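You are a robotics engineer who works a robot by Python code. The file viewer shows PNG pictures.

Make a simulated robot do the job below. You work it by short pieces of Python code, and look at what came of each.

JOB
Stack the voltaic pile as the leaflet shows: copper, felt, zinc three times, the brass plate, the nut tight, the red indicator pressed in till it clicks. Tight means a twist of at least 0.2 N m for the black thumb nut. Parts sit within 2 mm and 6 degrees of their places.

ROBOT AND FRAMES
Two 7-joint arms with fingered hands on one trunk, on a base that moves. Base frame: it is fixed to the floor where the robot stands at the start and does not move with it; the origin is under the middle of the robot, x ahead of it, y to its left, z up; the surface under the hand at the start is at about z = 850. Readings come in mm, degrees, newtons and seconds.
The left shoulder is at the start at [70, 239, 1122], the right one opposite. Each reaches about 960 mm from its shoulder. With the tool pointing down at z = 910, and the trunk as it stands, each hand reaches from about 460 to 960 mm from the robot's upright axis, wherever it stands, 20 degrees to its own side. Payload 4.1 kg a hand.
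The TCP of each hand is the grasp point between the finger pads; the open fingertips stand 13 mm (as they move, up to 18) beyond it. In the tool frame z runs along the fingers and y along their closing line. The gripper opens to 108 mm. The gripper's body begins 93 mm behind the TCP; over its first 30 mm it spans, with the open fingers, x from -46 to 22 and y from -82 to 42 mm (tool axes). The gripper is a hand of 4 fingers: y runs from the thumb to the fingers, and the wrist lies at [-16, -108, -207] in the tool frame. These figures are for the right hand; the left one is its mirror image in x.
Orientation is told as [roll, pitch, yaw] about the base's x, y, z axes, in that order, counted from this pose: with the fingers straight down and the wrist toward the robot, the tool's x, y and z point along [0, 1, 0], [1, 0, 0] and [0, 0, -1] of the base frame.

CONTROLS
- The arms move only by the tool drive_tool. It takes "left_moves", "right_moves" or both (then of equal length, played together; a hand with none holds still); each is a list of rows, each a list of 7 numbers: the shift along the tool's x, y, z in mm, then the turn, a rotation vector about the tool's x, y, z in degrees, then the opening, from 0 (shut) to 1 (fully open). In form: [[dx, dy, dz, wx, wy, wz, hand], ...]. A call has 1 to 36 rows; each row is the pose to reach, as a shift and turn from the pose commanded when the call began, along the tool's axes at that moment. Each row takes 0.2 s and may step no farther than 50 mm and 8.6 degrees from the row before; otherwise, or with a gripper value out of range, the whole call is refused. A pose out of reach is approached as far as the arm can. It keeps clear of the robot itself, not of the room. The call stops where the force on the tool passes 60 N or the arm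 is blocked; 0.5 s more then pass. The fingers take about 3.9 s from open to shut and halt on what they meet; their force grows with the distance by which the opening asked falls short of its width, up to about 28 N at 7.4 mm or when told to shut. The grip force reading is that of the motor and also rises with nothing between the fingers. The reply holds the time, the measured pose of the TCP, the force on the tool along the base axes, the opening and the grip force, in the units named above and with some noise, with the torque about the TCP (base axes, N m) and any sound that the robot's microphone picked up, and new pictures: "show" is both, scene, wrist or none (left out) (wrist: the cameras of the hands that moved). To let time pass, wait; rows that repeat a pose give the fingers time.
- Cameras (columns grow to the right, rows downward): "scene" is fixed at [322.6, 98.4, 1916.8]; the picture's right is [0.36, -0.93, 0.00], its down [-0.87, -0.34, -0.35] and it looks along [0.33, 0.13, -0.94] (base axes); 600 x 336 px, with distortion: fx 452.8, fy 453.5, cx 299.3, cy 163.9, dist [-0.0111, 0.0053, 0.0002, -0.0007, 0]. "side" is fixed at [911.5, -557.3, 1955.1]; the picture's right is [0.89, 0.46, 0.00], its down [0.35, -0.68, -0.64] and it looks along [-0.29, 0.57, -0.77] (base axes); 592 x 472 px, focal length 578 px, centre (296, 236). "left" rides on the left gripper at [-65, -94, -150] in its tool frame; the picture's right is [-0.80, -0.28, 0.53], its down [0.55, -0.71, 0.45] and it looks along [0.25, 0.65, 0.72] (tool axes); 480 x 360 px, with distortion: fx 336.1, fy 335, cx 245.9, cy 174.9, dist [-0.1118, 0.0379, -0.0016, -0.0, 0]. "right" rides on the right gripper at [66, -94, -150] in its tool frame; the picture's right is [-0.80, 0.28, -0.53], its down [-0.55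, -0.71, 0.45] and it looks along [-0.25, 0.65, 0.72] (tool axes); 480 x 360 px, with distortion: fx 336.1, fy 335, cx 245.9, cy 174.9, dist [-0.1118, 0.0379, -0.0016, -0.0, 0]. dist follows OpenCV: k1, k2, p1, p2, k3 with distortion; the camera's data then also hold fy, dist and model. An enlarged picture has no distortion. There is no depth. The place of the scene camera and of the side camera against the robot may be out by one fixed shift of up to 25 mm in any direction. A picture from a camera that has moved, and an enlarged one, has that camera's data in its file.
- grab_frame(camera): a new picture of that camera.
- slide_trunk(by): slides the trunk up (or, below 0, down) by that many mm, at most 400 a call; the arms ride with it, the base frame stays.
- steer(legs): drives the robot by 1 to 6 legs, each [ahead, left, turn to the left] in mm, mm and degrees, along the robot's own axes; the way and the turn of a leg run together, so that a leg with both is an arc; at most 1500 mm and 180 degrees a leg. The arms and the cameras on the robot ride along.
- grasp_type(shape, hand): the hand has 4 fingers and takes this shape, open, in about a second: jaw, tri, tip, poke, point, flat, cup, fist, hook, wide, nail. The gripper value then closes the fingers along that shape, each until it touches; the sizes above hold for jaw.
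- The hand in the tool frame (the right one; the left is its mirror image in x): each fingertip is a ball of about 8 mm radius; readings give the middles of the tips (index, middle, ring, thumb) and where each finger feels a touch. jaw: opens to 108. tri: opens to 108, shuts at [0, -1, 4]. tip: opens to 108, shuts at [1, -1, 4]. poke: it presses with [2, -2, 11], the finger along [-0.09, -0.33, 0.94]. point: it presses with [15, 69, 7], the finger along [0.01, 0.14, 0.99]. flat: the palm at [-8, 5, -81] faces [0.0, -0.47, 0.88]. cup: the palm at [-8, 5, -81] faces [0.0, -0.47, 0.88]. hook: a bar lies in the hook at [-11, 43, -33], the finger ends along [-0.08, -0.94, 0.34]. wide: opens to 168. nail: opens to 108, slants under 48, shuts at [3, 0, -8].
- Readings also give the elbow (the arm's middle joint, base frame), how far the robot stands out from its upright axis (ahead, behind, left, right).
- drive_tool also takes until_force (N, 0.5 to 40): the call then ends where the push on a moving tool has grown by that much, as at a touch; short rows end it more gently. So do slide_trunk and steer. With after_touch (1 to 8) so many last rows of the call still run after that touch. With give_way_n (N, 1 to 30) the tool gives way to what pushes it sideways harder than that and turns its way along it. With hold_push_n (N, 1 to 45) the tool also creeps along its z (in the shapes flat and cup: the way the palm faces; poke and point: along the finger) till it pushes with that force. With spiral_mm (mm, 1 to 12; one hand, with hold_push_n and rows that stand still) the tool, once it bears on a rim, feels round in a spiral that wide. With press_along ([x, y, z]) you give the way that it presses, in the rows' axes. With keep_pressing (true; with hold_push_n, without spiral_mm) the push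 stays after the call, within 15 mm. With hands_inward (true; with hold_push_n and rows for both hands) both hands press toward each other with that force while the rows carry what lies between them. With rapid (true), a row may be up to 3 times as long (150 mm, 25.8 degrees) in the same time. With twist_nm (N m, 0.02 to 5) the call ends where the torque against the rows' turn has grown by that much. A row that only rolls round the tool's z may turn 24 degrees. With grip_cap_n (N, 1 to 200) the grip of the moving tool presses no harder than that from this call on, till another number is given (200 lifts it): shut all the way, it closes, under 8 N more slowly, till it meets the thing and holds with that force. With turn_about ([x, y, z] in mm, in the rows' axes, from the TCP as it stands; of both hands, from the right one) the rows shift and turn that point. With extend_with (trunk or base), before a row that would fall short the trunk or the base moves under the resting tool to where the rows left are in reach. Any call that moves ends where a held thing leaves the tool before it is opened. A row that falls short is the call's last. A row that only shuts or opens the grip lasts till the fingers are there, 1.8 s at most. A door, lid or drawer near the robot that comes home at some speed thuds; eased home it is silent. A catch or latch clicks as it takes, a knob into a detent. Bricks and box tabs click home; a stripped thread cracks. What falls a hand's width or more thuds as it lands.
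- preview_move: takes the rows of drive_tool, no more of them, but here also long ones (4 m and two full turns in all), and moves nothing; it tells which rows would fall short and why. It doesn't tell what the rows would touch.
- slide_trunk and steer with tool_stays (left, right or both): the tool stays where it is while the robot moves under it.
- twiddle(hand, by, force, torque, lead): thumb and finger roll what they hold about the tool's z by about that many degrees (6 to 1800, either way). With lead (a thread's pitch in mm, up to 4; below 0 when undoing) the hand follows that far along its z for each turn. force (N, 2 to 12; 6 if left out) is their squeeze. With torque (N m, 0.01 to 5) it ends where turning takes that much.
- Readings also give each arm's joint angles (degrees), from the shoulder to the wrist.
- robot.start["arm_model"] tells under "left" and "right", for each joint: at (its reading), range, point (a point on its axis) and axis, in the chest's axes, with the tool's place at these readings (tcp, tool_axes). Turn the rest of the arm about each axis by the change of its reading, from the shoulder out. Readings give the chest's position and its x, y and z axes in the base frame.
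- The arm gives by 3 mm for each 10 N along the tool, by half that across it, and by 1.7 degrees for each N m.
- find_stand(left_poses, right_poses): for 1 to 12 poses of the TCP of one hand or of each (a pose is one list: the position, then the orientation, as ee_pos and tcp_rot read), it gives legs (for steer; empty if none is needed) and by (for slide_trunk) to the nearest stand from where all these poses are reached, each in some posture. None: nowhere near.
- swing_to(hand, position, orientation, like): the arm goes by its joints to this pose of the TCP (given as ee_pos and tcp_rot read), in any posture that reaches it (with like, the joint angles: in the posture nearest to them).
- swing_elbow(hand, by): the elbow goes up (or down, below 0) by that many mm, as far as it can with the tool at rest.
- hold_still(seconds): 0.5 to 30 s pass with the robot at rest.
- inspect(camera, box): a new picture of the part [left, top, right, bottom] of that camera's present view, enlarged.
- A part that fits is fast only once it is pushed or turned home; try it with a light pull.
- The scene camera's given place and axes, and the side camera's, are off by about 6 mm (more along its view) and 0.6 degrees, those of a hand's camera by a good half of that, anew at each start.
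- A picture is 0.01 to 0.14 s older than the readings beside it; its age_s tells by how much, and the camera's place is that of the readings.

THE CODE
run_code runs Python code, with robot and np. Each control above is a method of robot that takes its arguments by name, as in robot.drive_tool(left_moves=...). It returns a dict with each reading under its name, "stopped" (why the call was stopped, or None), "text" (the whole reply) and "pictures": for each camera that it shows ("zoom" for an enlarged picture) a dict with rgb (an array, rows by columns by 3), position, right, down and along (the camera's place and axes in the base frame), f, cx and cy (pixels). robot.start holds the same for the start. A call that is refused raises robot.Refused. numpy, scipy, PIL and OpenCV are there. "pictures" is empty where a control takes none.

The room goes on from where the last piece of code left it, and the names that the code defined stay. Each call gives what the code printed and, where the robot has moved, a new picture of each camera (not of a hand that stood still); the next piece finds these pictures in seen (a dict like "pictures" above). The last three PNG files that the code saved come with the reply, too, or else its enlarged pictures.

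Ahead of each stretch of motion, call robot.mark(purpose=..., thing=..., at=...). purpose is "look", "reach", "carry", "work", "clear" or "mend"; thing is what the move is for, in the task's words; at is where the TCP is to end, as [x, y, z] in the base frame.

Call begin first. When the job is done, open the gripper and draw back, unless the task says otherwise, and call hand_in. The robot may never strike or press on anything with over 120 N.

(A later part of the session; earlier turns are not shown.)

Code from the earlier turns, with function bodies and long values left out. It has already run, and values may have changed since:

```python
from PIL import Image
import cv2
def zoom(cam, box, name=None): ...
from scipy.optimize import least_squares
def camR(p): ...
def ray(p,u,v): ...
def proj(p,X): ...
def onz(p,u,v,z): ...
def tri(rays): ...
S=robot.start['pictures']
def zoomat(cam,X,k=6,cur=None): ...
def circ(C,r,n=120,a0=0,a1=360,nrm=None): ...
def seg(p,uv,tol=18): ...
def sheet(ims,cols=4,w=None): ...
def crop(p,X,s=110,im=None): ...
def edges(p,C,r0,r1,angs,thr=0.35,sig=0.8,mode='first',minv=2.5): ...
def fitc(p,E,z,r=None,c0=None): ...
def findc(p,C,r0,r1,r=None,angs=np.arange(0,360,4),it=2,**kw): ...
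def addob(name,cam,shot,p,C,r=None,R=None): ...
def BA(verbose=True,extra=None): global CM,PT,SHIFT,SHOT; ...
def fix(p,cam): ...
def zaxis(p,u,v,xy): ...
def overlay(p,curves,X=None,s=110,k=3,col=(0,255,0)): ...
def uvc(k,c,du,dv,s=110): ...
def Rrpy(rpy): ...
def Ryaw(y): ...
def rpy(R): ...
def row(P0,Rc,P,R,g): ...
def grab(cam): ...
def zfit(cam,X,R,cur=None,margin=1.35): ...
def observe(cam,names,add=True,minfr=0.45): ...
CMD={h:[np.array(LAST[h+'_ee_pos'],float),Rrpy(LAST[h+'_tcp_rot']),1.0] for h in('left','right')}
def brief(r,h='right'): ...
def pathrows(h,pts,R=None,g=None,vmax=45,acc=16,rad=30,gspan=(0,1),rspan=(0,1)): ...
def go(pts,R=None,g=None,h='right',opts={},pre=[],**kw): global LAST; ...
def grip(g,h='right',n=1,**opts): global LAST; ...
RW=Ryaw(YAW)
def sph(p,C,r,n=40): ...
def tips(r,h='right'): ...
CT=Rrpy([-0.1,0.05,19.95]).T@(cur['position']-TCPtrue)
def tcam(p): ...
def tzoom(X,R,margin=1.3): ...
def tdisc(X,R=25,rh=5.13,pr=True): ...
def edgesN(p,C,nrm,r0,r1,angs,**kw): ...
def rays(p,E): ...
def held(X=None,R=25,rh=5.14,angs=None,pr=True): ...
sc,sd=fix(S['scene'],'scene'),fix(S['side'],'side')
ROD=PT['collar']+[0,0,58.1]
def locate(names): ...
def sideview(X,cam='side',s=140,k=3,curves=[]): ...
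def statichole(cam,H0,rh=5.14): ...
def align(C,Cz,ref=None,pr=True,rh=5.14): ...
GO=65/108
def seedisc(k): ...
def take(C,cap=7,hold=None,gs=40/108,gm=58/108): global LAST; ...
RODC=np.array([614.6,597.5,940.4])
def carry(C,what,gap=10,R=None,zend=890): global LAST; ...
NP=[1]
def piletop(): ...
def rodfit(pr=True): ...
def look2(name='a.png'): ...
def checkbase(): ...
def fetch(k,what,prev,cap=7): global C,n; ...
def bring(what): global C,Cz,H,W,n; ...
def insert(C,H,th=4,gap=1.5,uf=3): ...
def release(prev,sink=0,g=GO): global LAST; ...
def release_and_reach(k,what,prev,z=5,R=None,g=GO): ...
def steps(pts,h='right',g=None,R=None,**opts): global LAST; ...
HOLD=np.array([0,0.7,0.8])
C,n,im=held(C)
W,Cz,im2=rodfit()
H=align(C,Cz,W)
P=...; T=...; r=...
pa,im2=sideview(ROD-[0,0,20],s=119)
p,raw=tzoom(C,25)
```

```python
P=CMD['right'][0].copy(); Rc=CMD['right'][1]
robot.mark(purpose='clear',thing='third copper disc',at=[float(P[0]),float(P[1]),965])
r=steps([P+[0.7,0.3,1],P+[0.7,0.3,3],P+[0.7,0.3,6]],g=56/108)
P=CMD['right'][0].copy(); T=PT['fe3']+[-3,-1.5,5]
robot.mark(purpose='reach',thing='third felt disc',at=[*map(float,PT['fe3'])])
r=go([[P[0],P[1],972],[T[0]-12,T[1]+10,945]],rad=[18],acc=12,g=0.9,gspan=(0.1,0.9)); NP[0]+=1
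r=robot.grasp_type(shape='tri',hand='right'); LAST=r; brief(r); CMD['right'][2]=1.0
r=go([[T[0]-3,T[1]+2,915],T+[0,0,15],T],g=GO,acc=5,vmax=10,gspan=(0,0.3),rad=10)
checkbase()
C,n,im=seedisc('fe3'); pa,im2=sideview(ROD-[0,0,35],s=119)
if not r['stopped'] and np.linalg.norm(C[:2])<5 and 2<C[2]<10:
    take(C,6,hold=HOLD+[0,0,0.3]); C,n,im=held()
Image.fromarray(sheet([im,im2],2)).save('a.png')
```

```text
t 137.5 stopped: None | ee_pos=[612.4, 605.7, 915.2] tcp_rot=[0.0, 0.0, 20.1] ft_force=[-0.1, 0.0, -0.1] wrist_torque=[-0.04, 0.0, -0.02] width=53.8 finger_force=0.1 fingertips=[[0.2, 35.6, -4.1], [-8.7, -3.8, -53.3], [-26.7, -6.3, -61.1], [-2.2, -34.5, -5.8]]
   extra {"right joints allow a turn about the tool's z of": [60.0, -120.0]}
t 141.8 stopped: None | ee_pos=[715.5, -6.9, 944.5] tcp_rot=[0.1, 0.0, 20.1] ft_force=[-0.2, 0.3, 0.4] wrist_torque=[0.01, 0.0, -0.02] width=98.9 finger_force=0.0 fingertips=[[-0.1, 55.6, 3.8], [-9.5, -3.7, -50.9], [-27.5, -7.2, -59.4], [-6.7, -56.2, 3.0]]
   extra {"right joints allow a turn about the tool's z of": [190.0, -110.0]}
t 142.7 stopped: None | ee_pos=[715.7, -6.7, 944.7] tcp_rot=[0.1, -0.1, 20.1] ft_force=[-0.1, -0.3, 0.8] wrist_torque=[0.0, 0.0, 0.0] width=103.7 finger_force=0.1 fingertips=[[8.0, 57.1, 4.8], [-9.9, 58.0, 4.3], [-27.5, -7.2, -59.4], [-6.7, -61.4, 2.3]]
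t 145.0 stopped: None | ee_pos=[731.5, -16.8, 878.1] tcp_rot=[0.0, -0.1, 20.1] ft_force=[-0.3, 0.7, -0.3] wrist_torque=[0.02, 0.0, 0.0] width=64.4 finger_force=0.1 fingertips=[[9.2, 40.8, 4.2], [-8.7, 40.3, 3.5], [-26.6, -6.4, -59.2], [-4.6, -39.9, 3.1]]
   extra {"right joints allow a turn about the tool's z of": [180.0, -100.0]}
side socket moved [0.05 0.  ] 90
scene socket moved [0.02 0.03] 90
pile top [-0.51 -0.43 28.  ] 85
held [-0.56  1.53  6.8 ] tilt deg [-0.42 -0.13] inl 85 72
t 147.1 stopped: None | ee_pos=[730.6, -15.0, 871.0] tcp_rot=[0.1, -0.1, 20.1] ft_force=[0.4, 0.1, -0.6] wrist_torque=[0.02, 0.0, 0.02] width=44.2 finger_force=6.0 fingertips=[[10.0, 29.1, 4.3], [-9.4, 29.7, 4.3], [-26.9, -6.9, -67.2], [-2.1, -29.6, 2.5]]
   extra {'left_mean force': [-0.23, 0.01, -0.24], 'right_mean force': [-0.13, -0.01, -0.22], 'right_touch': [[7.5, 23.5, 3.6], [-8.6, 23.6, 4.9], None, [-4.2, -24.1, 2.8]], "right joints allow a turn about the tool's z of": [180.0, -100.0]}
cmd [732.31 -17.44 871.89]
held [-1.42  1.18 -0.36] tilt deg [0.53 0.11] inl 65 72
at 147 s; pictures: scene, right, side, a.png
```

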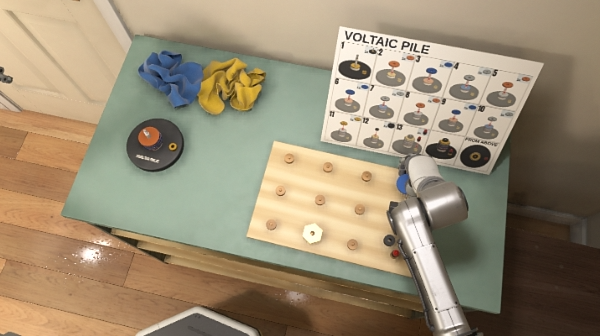

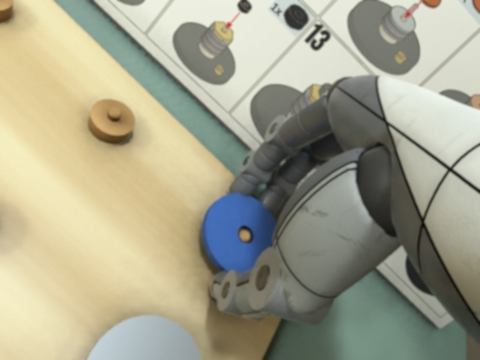

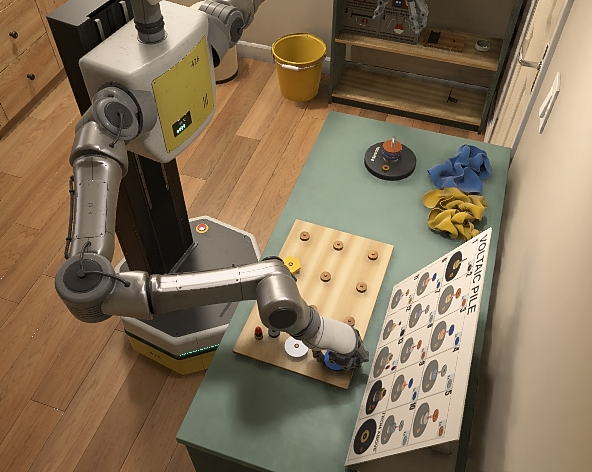

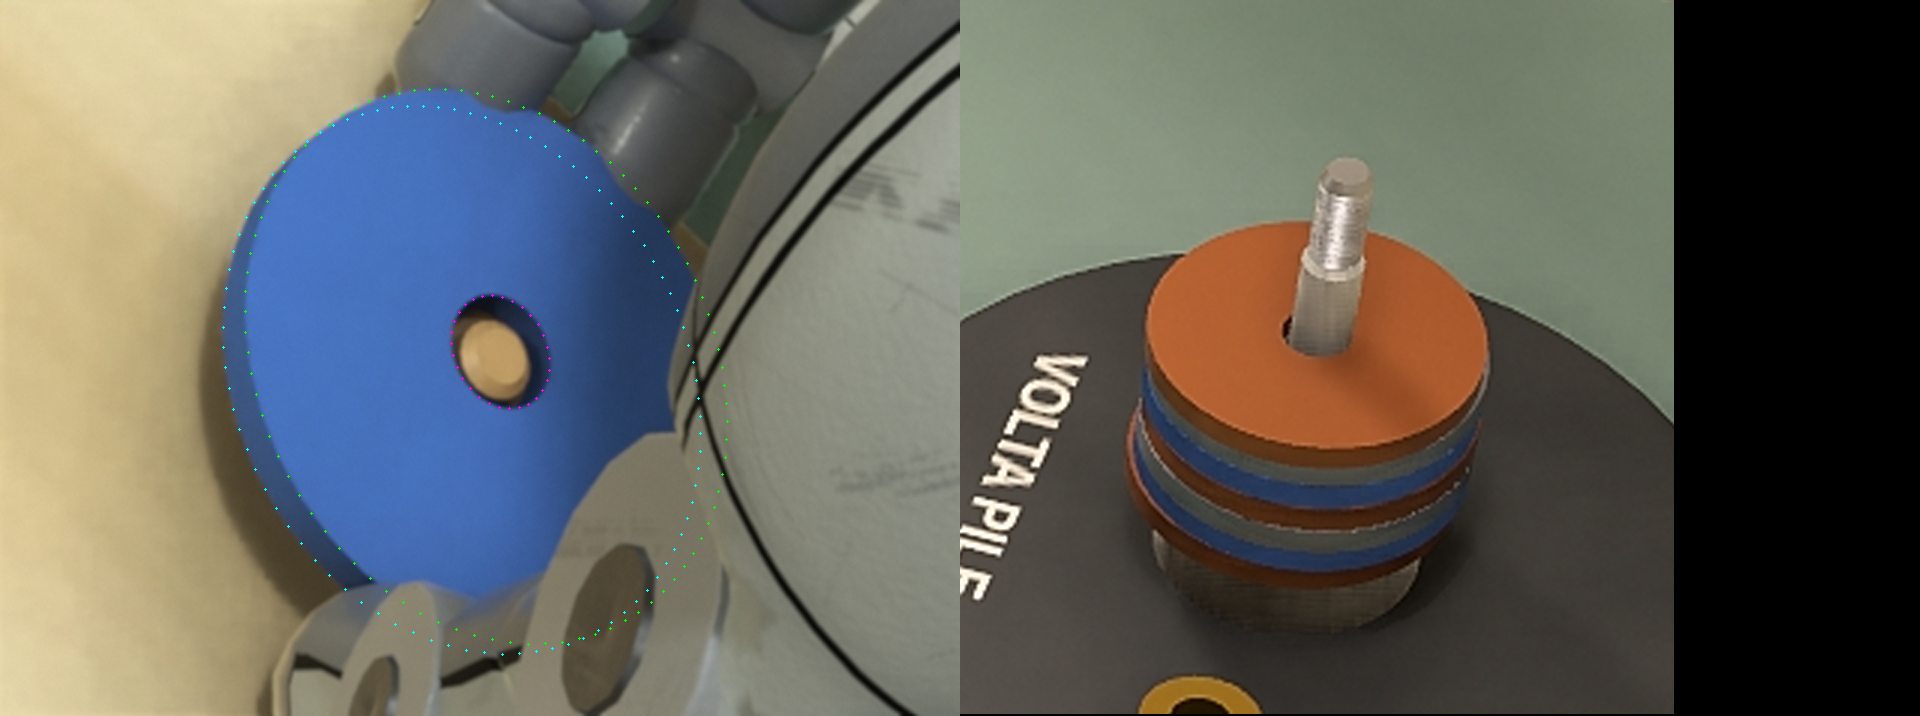

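```python
RODC[2]=939.3
if bring('third felt disc'):
    r,gl=insert(C,H,gap=1.2); look2('a.png')
```

```text
t 152.3 stopped: None | ee_pos=[610.9, 601.6, 950.2] tcp_rot=[0.0, -0.1, 20.1] ft_force=[0.3, 0.0, 0.5] wrist_torque=[0.01, 0.03, -0.01] width=43.4 finger_force=6.6 fingertips=[[10.0, 29.1, 4.3], [-9.4, 29.7, 4.3], [-26.8, -6.7, -71.0], [-2.1, -29.6, 2.5]]
   extra {'right_touch': [[6.1, 24.4, 3.7], [-8.7, 23.8, 4.1], None, [-3.9, -24.2, 3.4]], "right joints allow a turn about the tool's z of": [60.0, -120.0]}
cmd [613.16 598.1  948.94] e [-2.26  3.5   1.26]
held [-1.48  1.19 -0.13] tilt deg [0.91 0.45] inl 62 65
pile top [-0.52 -0.36 28.  ] 78 in tool [-2.81  0.29 40.52] by size [-2.86  0.36 40.67] 51
hand [-0.28  1.2  10.7 ] side [-0.2   0.85 10.7 ] 5.25 87 fused [-0.24  1.11 10.53]
by readings [-3.08  1.49  9.05]
t 155.2 stopped: stopped in row 11 (right hand): the force on the tool changed by as much as was asked; the commanded pose now lies on the row's line, as far along as the tool got | ee_pos=[610.2, 599.4, 918.0] tcp_rot=[0.0, -0.1, 20.1] ft_force=[1.6, 0.1, 0.1] wrist_torque=[0.0, -0.03, 0.02] width=43.6 finger_force=5.2 fingertips=[[10.0, 29.1, 4.3], [-9.4, 29.7, 4.3], [-26.8, -6.7, -71.0], [-1.6, -28.7, 2.5]]
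   extra {'right_touch': [[7.2, 24.2, 3.7], [-8.3, 25.3, 5.4], None, [-4.0, -22.6, 2.8]], "right joints allow a turn about the tool's z of": [60.0, -120.0], 'stopped in row 11 (right hand)': "the force on the tool changed by as much as was asked; the commanded pose now lies on the row's line, as far along as the tool got"}
implied [615.02 596.  ] gap left 5.688208155323764
at 155 s; pictures: scene, right, side, a.png
```

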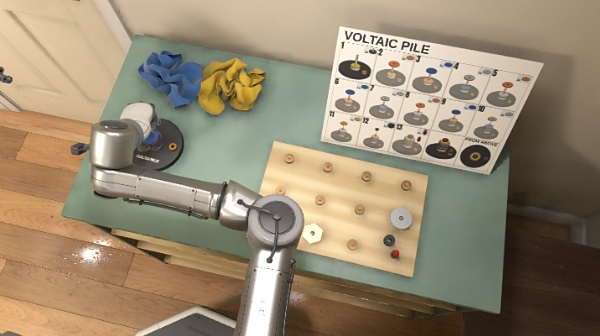

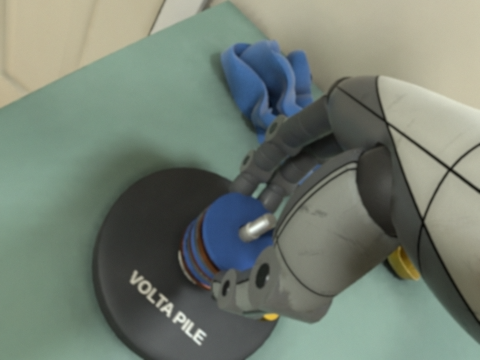

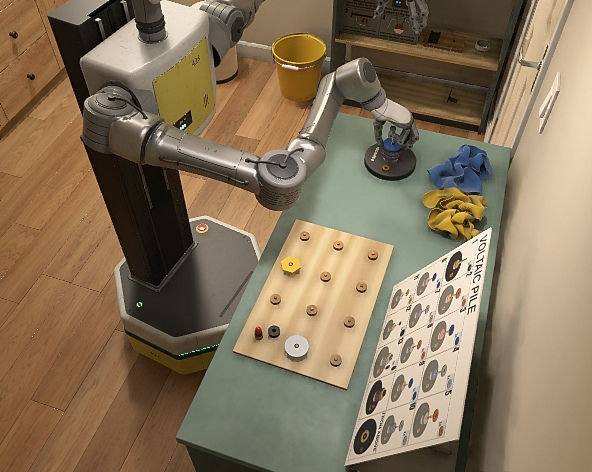

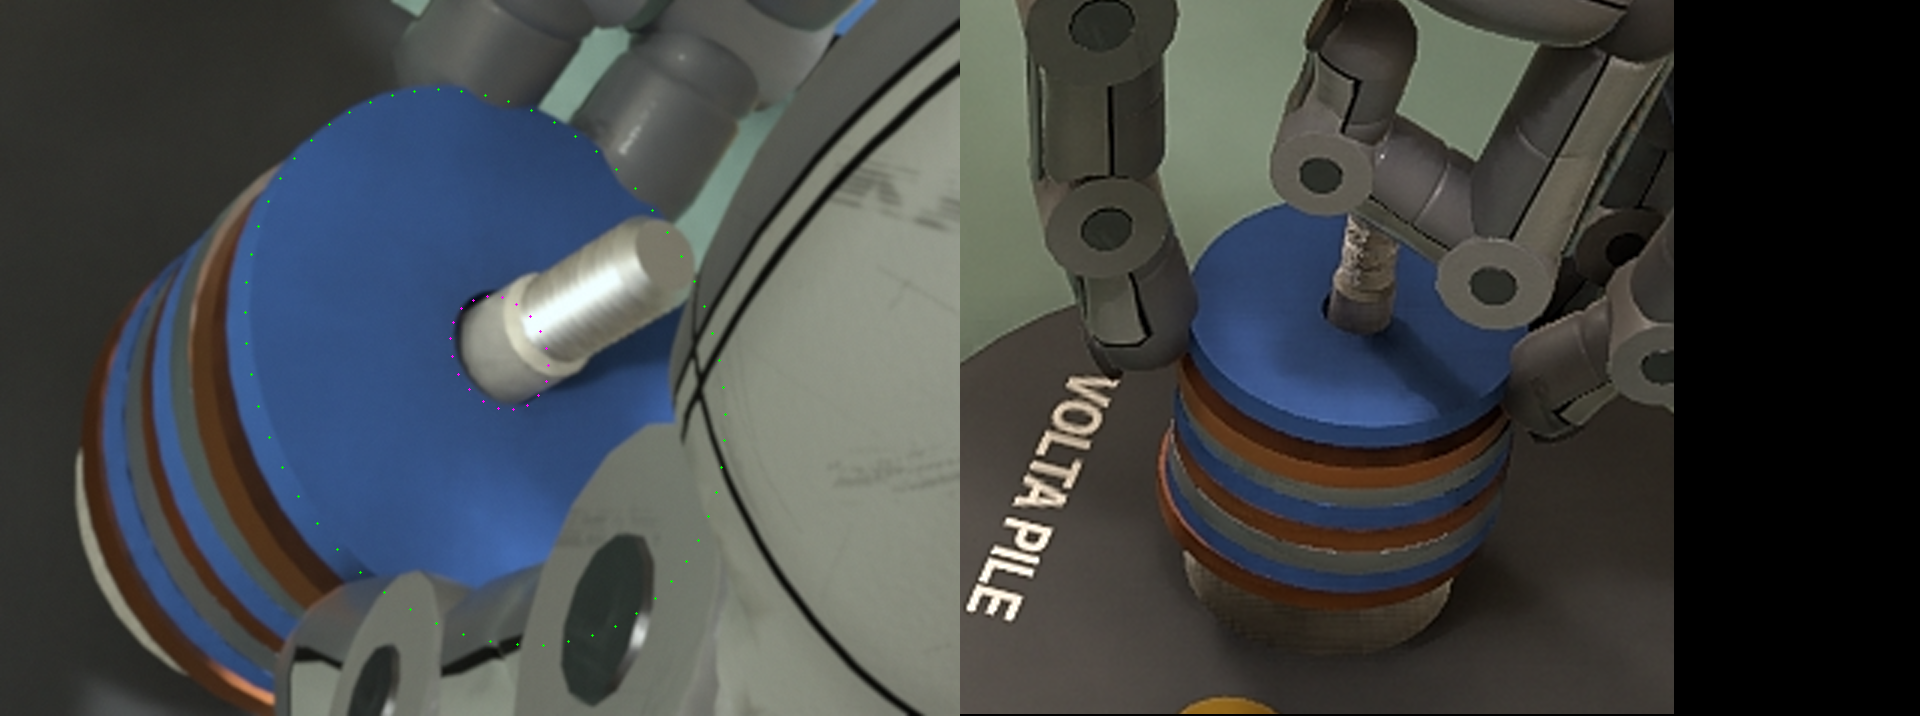

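```python
gl=3.0
r=release_and_reach('zn3','third zinc disc','third felt disc',z=6,R=Ryaw(32)); NP[0]+=1; checkbase()
C,n,im=seedisc('zn3'); pa,im2=sideview(ROD-[0,0,35],s=119)
if not r['stopped'] and np.linalg.norm(C[:2])<5 and 2<C[2]<11:
    take(C,7); C,n,im=held()
Image.fromarray(sheet([im,im2],2)).save('a.png')
```

```text
t 156.8 stopped: None | ee_pos=[610.2, 598.8, 916.0] tcp_rot=[0.0, 0.0, 20.1] ft_force=[0.0, -0.1, -0.3] wrist_torque=[0.01, -0.01, -0.01] width=64.8 finger_force=0.2 fingertips=[[10.5, 40.7, 3.5], [-9.7, 40.0, 3.8], [-27.1, -8.1, -61.2], [-4.4, -40.1, 3.8]]
   extra {"right joints allow a turn about the tool's z of": [60.0, -120.0]}
t 161.7 stopped: None | ee_pos=[643.6, -27.7, 878.3] tcp_rot=[0.0, 0.1, 31.9] ft_force=[0.1, 0.7, 0.3] wrist_torque=[0.0, 0.02, -0.01] width=64.9 finger_force=0.0 fingertips=[[10.5, 40.7, 3.5], [-9.7, 40.0, 3.8], [-28.0, -7.3, -59.6], [-4.4, -40.1, 3.8]]
   extra {"right joints allow a turn about the tool's z of": [150.0, -180.0]}
side socket moved [0.05 0.  ] 90
scene socket moved [0.02 0.03] 90
pile top [-0.4   0.03 32.  ] 84
held [-0.6   3.18  5.98] tilt deg [-0.2  -0.15] inl 87 72
t 163.9 stopped: None | ee_pos=[645.9, -25.5, 872.0] tcp_rot=[0.0, 0.1, 31.9] ft_force=[0.3, 0.6, -0.6] wrist_torque=[-0.04, 0.01, 0.02] width=41.8 finger_force=7.1 fingertips=[[10.3, 27.5, 4.3], [-8.9, 28.9, 3.1], [-26.0, -7.4, -65.8], [-3.4, -30.4, 2.8]]
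   extra {'left_mean force': [-0.01, -0.04, -0.06], 'right_mean force': [0.29, -0.31, 0.31], 'right_touch': [[9.0, 23.9, 4.2], [-7.1, 23.7, 4.5], None, [-1.2, -24.0, 3.1]], "right joints allow a turn about the tool's z of": [150.0, -180.0]}
cmd [647.63 -27.04 873.02]
held [-1.47  0.55  1.72] tilt deg [-0.32 -0.17] inl 66 72
at 164 s; pictures: scene, right, side, a.png
```

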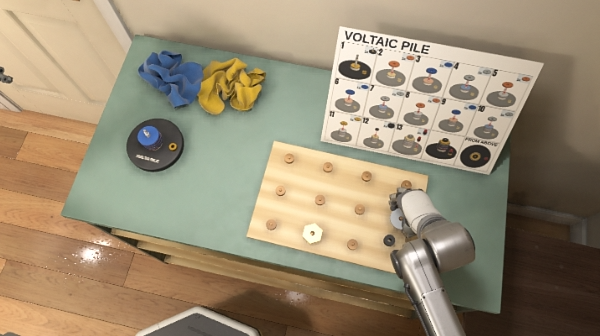

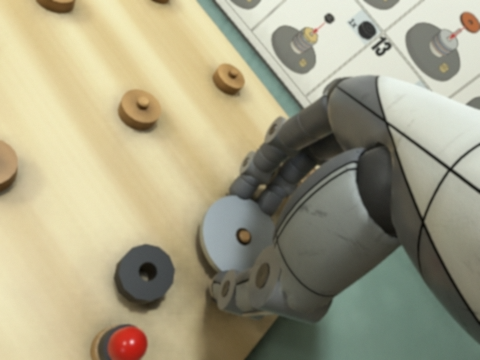

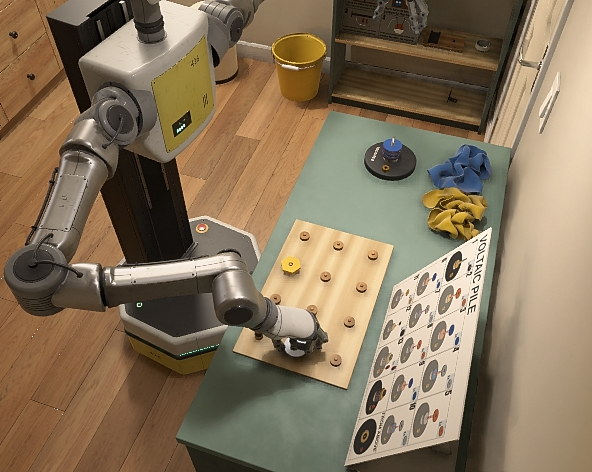

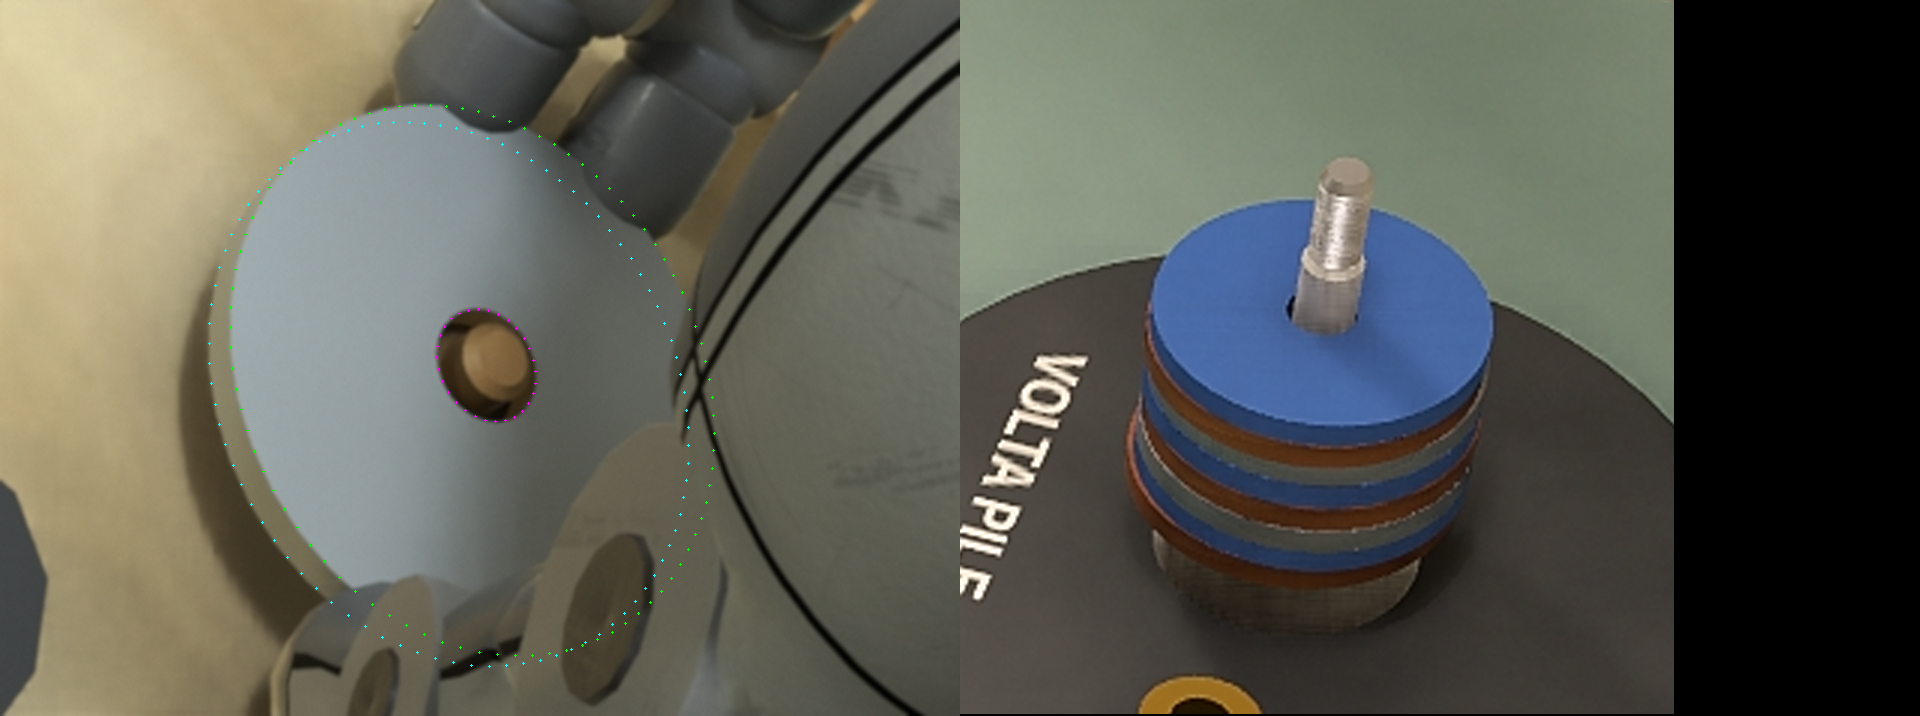

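```python
pn=zoom('right',[105,243,185,303]); pi_=zoom('right',[80,300,160,360]); Image.fromarray(cv2.resize(sheet([pn['rgb'],pi_['rgb']],2),None,fx=2,fy=2)).save('b.png')
robot.mark(purpose='carry',thing='third zinc disc',at=[613,598,920])
P=CMD['right'][0].copy()
r=steps([P+[0,0,z] for z in (1.5,5,10,14)])
C,n,im=held(); Image.fromarray(im).save('a.png')
```

```text
t 165.2 stopped: None | ee_pos=[645.8, -25.9, 887.5] tcp_rot=[0.0, 0.1, 31.9] ft_force=[0.9, 0.8, -1.6] wrist_torque=[-0.03, 0.01, 0.02] width=42.6 finger_force=7.4 fingertips=[[10.0, 29.1, 4.7], [-8.9, 28.9, 3.1], [-28.4, -4.3, -70.7], [-2.2, -30.2, 3.3]]
   extra {'right_touch': [[9.3, 23.6, 4.6], [-7.8, 24.3, 4.5], None, [-0.9, -24.1, 3.4]], "right joints allow a turn about the tool's z of": [150.0, -180.0]}
held [-1.4   0.62  1.86] tilt deg [ 1.3  -0.34] inl 69 71
at 165 s; pictures: scene, right, side, b.png, a.png
```

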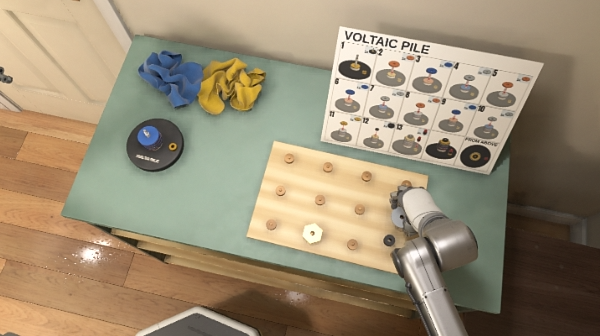

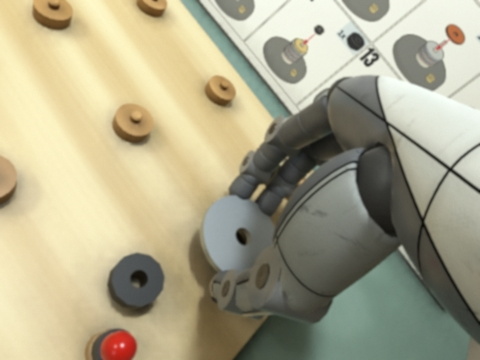

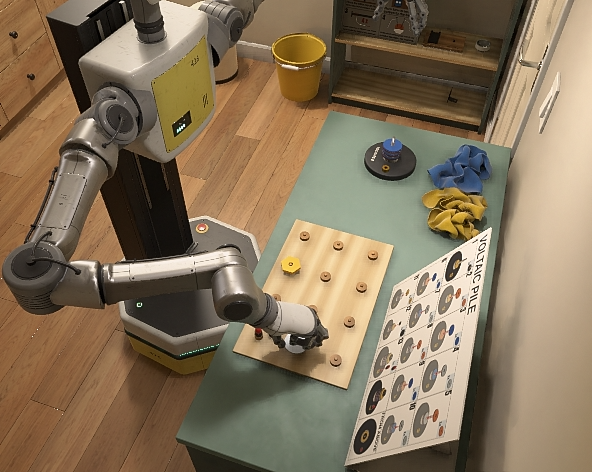

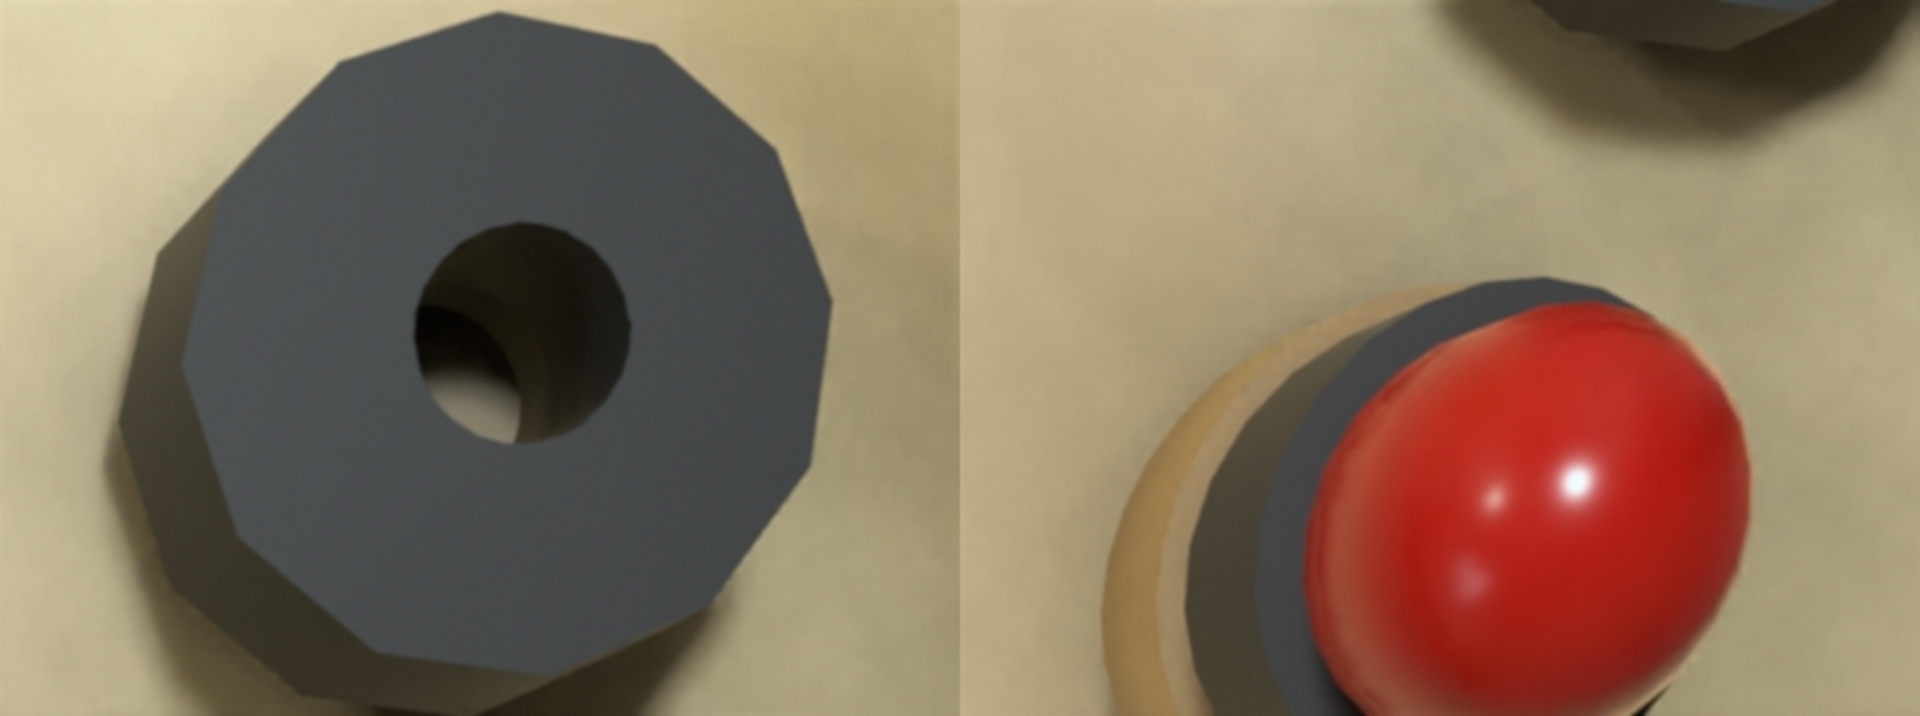

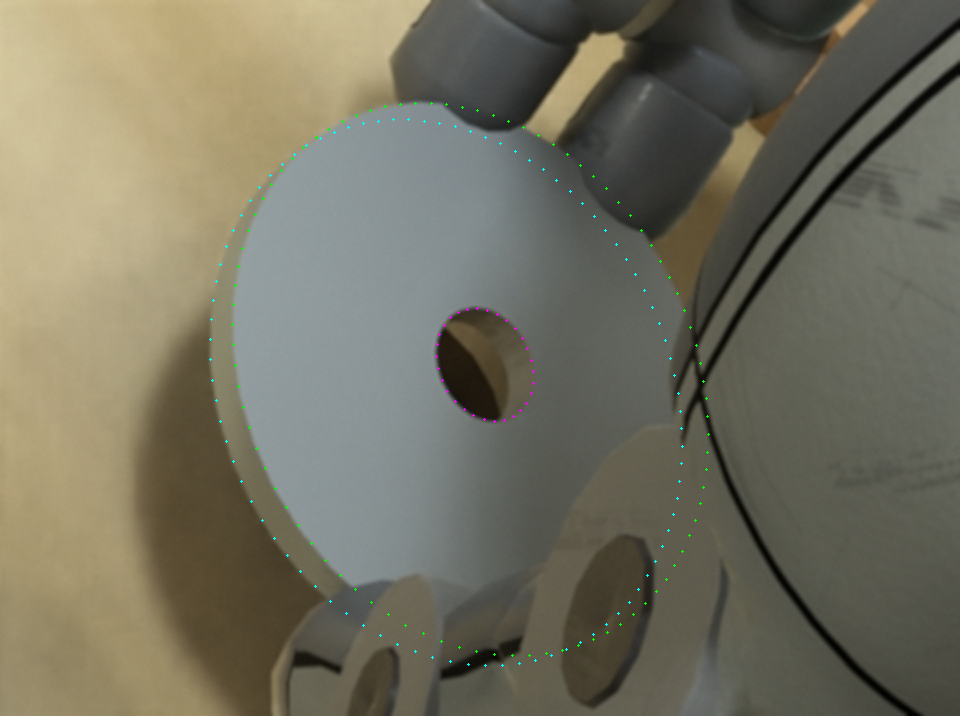

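```python
P0=CMD['right'][0].copy(); T=RODC-RW@C+[0,0,10]; zt=T[2]+12
r=go([P0+[0,0,25],[*(T[:2]*0.8+P0[:2]*0.2),zt],[T[0],T[1],zt],T],RW,rad=[12,50,10],acc=7,vmax=42,rspan=(0.1,0.85))
if not r['stopped']:
    C,n,im=held(); W,Cz,im2=rodfit(); H=align(C,Cz,W)
    if np.linalg.norm((H-ROD)[:2])<3.5 and 7.5<(H-ROD)[2]<13 and n[2]>0.997:
        r,gl=insert(C,H,gap=1.0)
    look2('a.png')
```

```text
t 170.8 stopped: None | ee_pos=[611.1, 600.3, 951.0] tcp_rot=[0.0, -0.3, 20.2] ft_force=[0.7, -0.7, 0.2] wrist_torque=[0.0, -0.01, 0.02] width=42.7 finger_force=6.5 fingertips=[[7.7, 29.4, 4.1], [-8.9, 28.9, 3.1], [-28.4, -4.3, -70.7], [-2.2, -30.2, 3.3]]
   extra {'right_touch': [[8.4, 23.5, 3.7], [-7.1, 23.7, 3.0], None, [-0.7, -23.8, 3.4]], "right joints allow a turn about the tool's z of": [60.0, -120.0]}
held [-1.35  0.55  1.92] tilt deg [-0.47 -0.59] inl 63 71
pile top [-0.4   0.06 32.  ] 65 in tool [-1.65  0.83 37.33] by size [-1.72  0.94 37.55] 55
hand [-1.07  0.21  9.53] side [-0.77 -0.22  9.53] 5.13 90 fused [-0.87  0.14  9.24]
t 173.3 stopped: None | ee_pos=[611.2, 599.6, 920.5] tcp_rot=[0.0, -0.2, 20.3] ft_force=[-0.6, 0.3, -0.2] wrist_torque=[0.04, 0.0, 0.03] width=42.7 finger_force=6.9 fingertips=[[7.7, 29.4, 4.1], [-8.9, 28.9, 3.1], [-28.4, -4.3, -70.7], [-2.2, -30.2, 3.3]]
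   extra {'right_touch': [[8.6, 23.7, 5.3], [-7.3, 23.4, 4.5], None, [-0.9, -23.9, 2.6]], "right joints allow a turn about the tool's z of": [60.0, -120.0]}
implied [615.56 596.91] gap left 0.685989692394287
at 173 s; pictures: scene, right, side, a.png
```

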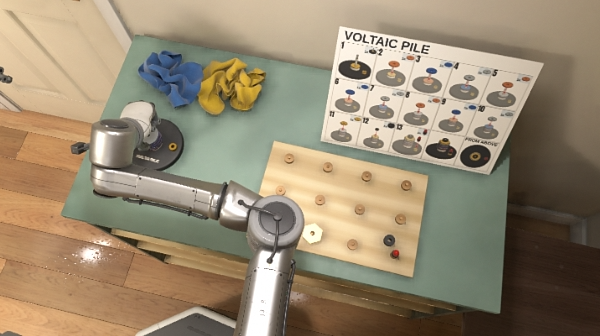

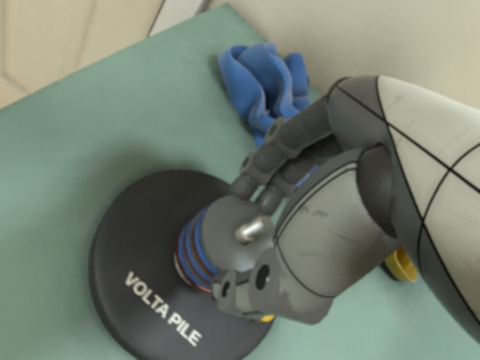

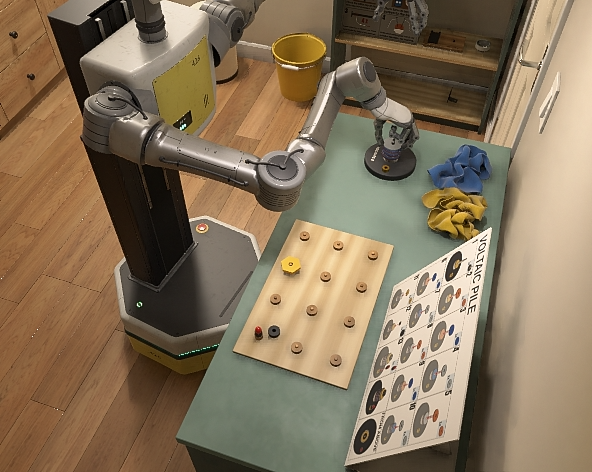

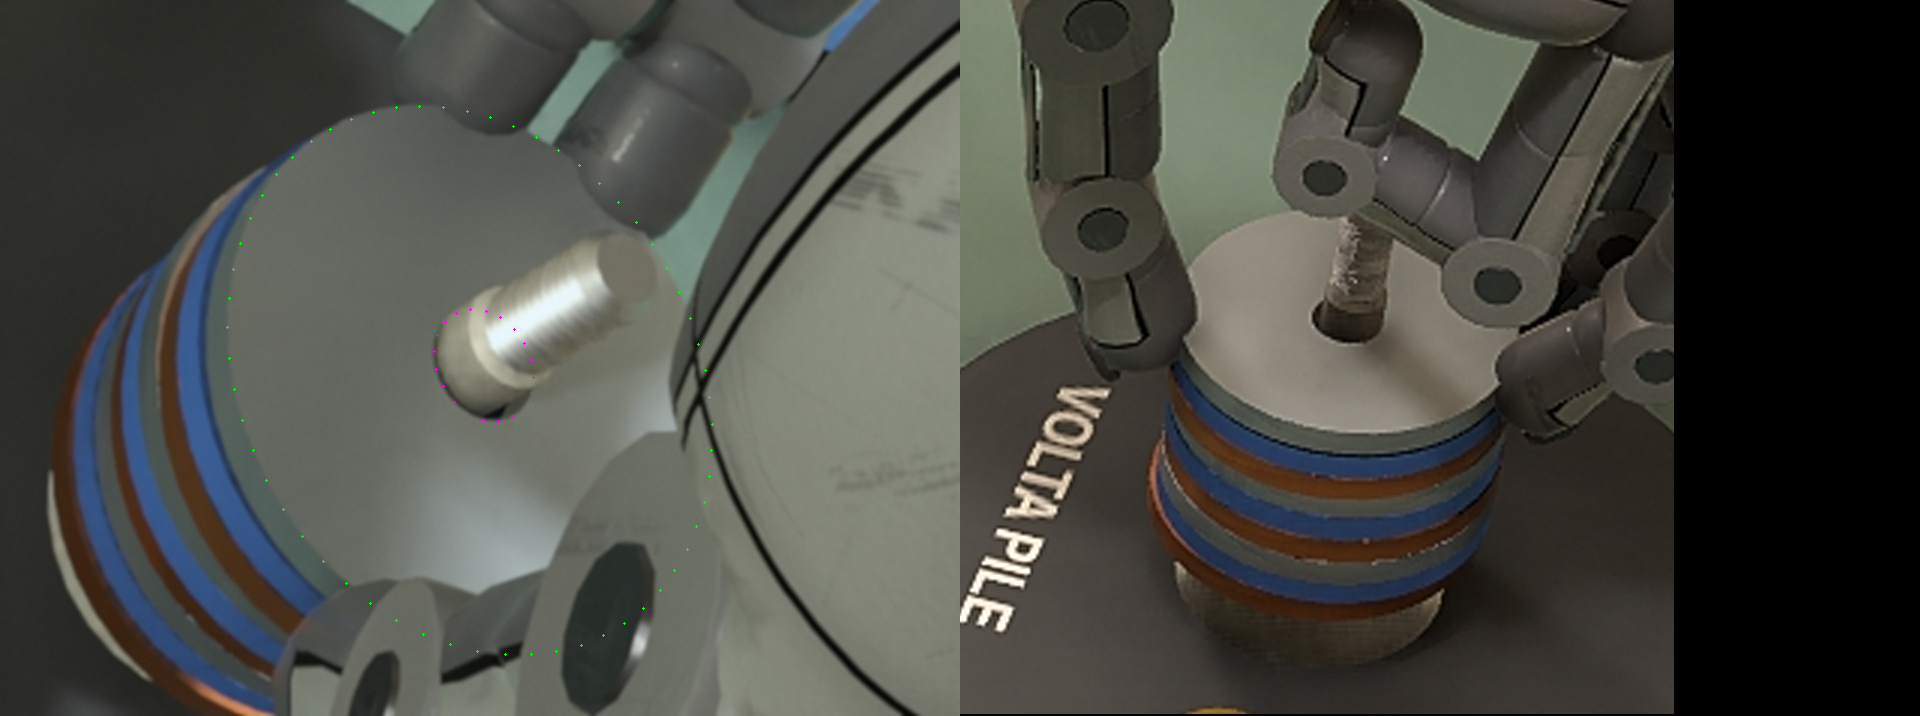

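```python
def poly(C,ap,ang,N=6,m=8,nrm=None):
    R=ap/np.cos(np.pi/N); V=circ(C,R,N,ang+180/N,ang+180/N+360,nrm=nrm)
    return np.concatenate([np.linspace(V[i],V[(i+1)%N],m,endpoint=False) for i in range(N)])
def fitpoly(p,C,ap0,N=6,ang=None,angs=np.arange(0,360,3),w=4,thr=0.2):
    "regular polygon on the plane z=C[2]; ang = direction of a flat's normal"
    C=np.array(C,float); per=360/N
    for it in range(3):
        E=edges(p,C,ap0-w,ap0/np.cos(np.pi/N)+w*0.6,angs,thr=thr,minv=1.5); Q=np.array([onz(p,u,v,C[2])[:2] for u,v in E])
        def f(x):
            a=np.radians(x[3]+per*np.arange(N)); return ((Q-x[:2])@np.array([np.cos(a),np.sin(a)])).max(1)-x[2]
        best=min((least_squares(f,[*C[:2],ap0,a0],loss='soft_l1',f_scale=0.2) for a0 in (np.arange(0,per,per/4) if ang is None else [ang])),key=lambda s:s.cost)
        s=least_squares(f,best.x,loss='cauchy',f_scale=0.1); C[:2]=s.x[:2]; ang=s.x[3]; w=max(2,w*0.7)
    return C,s.x[2],ang%per,int((np.abs(f(s.x))<0.3).sum())
hexC=np.array([543.0,153.5,875.0])
for cam in('scene','side'):
    p=fix(zoomat(cam,hexC,cur=fix(S[cam],cam)),cam); print(cam,fitpoly(p,hexC,21))
nutC=np.array([591.3,-16.3,872.1])
for cam in('scene','side'):
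    p=fix(zoomat(cam,nutC,cur=fix(S[cam],cam)),cam); print(cam,fitpoly(p,nutC,12.8,12,w=3,thr=0.1),findc(p,nutC,7,3)[:2])
d=PT['sock']-PT['collar']; SOCKANG=np.degrees(np.arctan2(d[1],d[0])); print('socket direction',SOCKANG,SOCKANG%60,np.hypot(*d[:2]))
# leaflet top view, rectified
p=zoom('scene',[450,135,510,175]); pf=fix(p,'scene')
A=tri([ray(sc,339,26),ray(sd,492,227)])[0]; B=tri([ray(sc,544,63),ray(sd,459,440)])[0]; D=onz(sc,321,141,853)
e1=(B-A)/np.linalg.norm(B-A); e2=(D-A)-e1*((D-A)@e1); e2/=np.linalg.norm(e2); nn=np.cross(e1,e2)
o,dd=ray(pf,260,179); Cc=o+dd*((A-o)@nn)/(dd@nn)
gx,gy=np.meshgrid(np.linspace(-40,40,800),np.linspace(-40,40,800)); uv=proj(pf,Cc+gx.reshape(-1,1)*e1+gy.reshape(-1,1)*e2).reshape(800,800,2).astype(np.float32)-.5
Image.fromarray(cv2.remap(p['rgb'],uv[...,0],uv[...,1],cv2.INTER_CUBIC)).save('a.png')
```

```text
scene (array([542.88, 153.42, 875.  ]), np.float64(20.86171988825995), np.float64(37.09000498495423), 120)
side (array([542.78, 153.45, 875.  ]), np.float64(20.800620990643633), np.float64(36.95156448314255), 120)
scene (array([591.43, -16.35, 872.1 ]), np.float64(12.606448751913574), np.float64(20.09957617545932), 103) (array([591.46, -16.34, 872.1 ]), np.float64(4.262261864091385))
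side (array([590.99, -15.86, 872.1 ]), np.float64(12.581246418229272), np.float64(20.10641395192889), 115) (array([590.99, -15.82, 872.1 ]), np.float64(4.238034681828432))
socket direction -84.24078086822011 35.759219131779886 51.992730182889076
at 173 s; pictures: a.png
```

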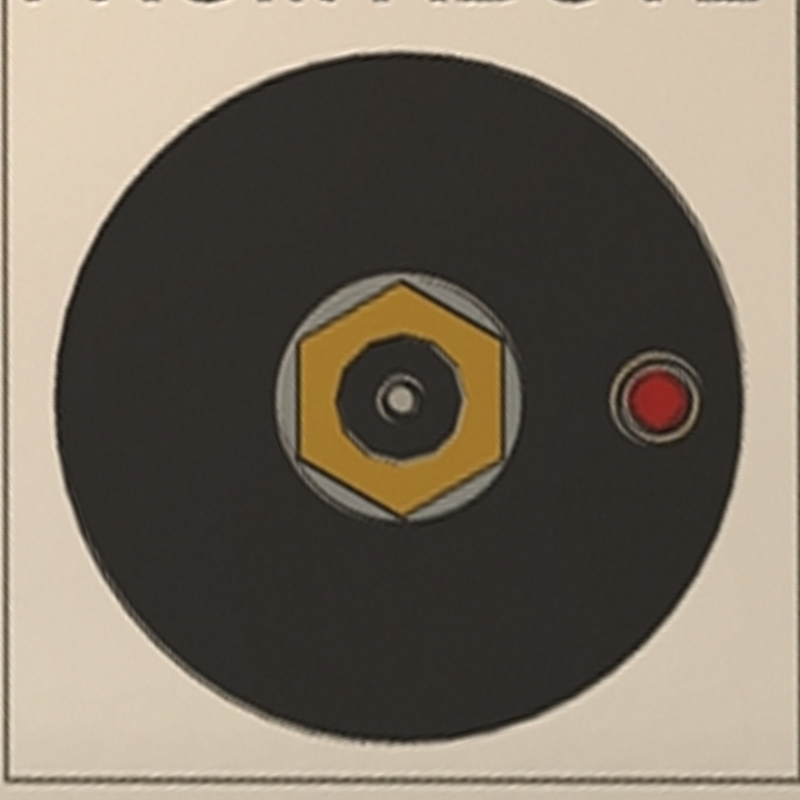

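```python
PT['hex']=np.array([542.85,153.43,875.05]); PT['nut']=np.array([591.25,-16.25,872.6]); RH=Ryaw(37)
P0,Rc,g=CMD['right']
t=robot.preview_move(right_moves=[row(P0,Rc,P0+[0,0,50],Rc,g),row(P0,Rc,PT['hex']+[0,0,60],RH,g),row(P0,Rc,PT['hex']-[2,1,1],RH,g)])['text']; print(t)
if t.startswith('every'):
    r=release_and_reach('hex','brass plate','third zinc disc',z=7,R=RH,g=58/108); NP[0]+=1; checkbase()
    def heldhex(X):
        p,raw=tzoom(X,25); Ch,rh,E,fr=findc(p,X,9,2.7,thr=0.3,it=3)
        Cc,ap,ang,nE=fitpoly(p,Ch,20.8,angs=np.arange(-45,150,2),w=3,thr=0.12); Cz=CT+(Ch-CT)*20.8/ap
        print('hole',Ch,round(rh,2),len(E),'poly',Cc,round(ap,2),'ang in tool',round(ang,1),nE,'by size',Cz)
        return Cz,ang,overlay(p,[poly(Cc,ap,ang),circ(Ch,rh,30)],k=2)
    C,ang,im=heldhex(RH.T@(PT['hex']-np.array(LAST['right_ee_pos'])-[2,0,1])); pa,im2=sideview(ROD-[0,0,35],s=119)
    Image.fromarray(sheet([im,im2],2)).save('a.png')
```

```text
every row is in reach
right fingertips at the last pose, as now bent (base frame): [[556.0, 179.0, 869.0], [567.0, 165.0, 869.0], [551.0, 129.0, 944.0], [516.0, 135.0, 870.0]]
t 174.8 stopped: None | ee_pos=[611.4, 600.0, 920.4] tcp_rot=[0.0, -0.2, 20.3] ft_force=[0.1, -0.1, -0.2] wrist_torque=[-0.02, 0.0, 0.0] width=64.4 finger_force=0.1 fingertips=[[10.3, 40.0, 4.7], [-9.2, 40.1, 3.5], [-26.7, -7.8, -59.8], [-4.5, -40.2, 3.8]]
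   extra {'left_mean force': [0.02, 0.17, -0.13], 'right_mean force': [-0.28, 0.27, -0.12], "right joints allow a turn about the tool's z of": [60.0, -120.0]}
t 178.9 stopped: None | ee_pos=[539.6, 153.7, 880.9] tcp_rot=[0.3, 0.0, 37.1] ft_force=[0.1, -0.3, -0.1] wrist_torque=[-0.01, 0.0, 0.02] width=58.3 finger_force=0.1 fingertips=[[9.6, 37.1, 4.1], [-8.6, 37.5, 4.1], [-26.7, -7.8, -59.8], [-4.7, -37.1, 3.4]]
   extra {"right joints allow a turn about the tool's z of": [110.0, -220.0]}
side socket moved [0.05 0.01] 90
scene socket moved [0.01 0.03] 90
pile top [-0.55 -0.59 36.  ] 86
hole [-0.8   1.22  6.85] 5.16 90 poly [-1.66  2.47  6.85] 19.46 ang in tool 29.5 57 by size [-5.24  7.87 17.53]
at 179 s; pictures: scene, right, side, a.png
```

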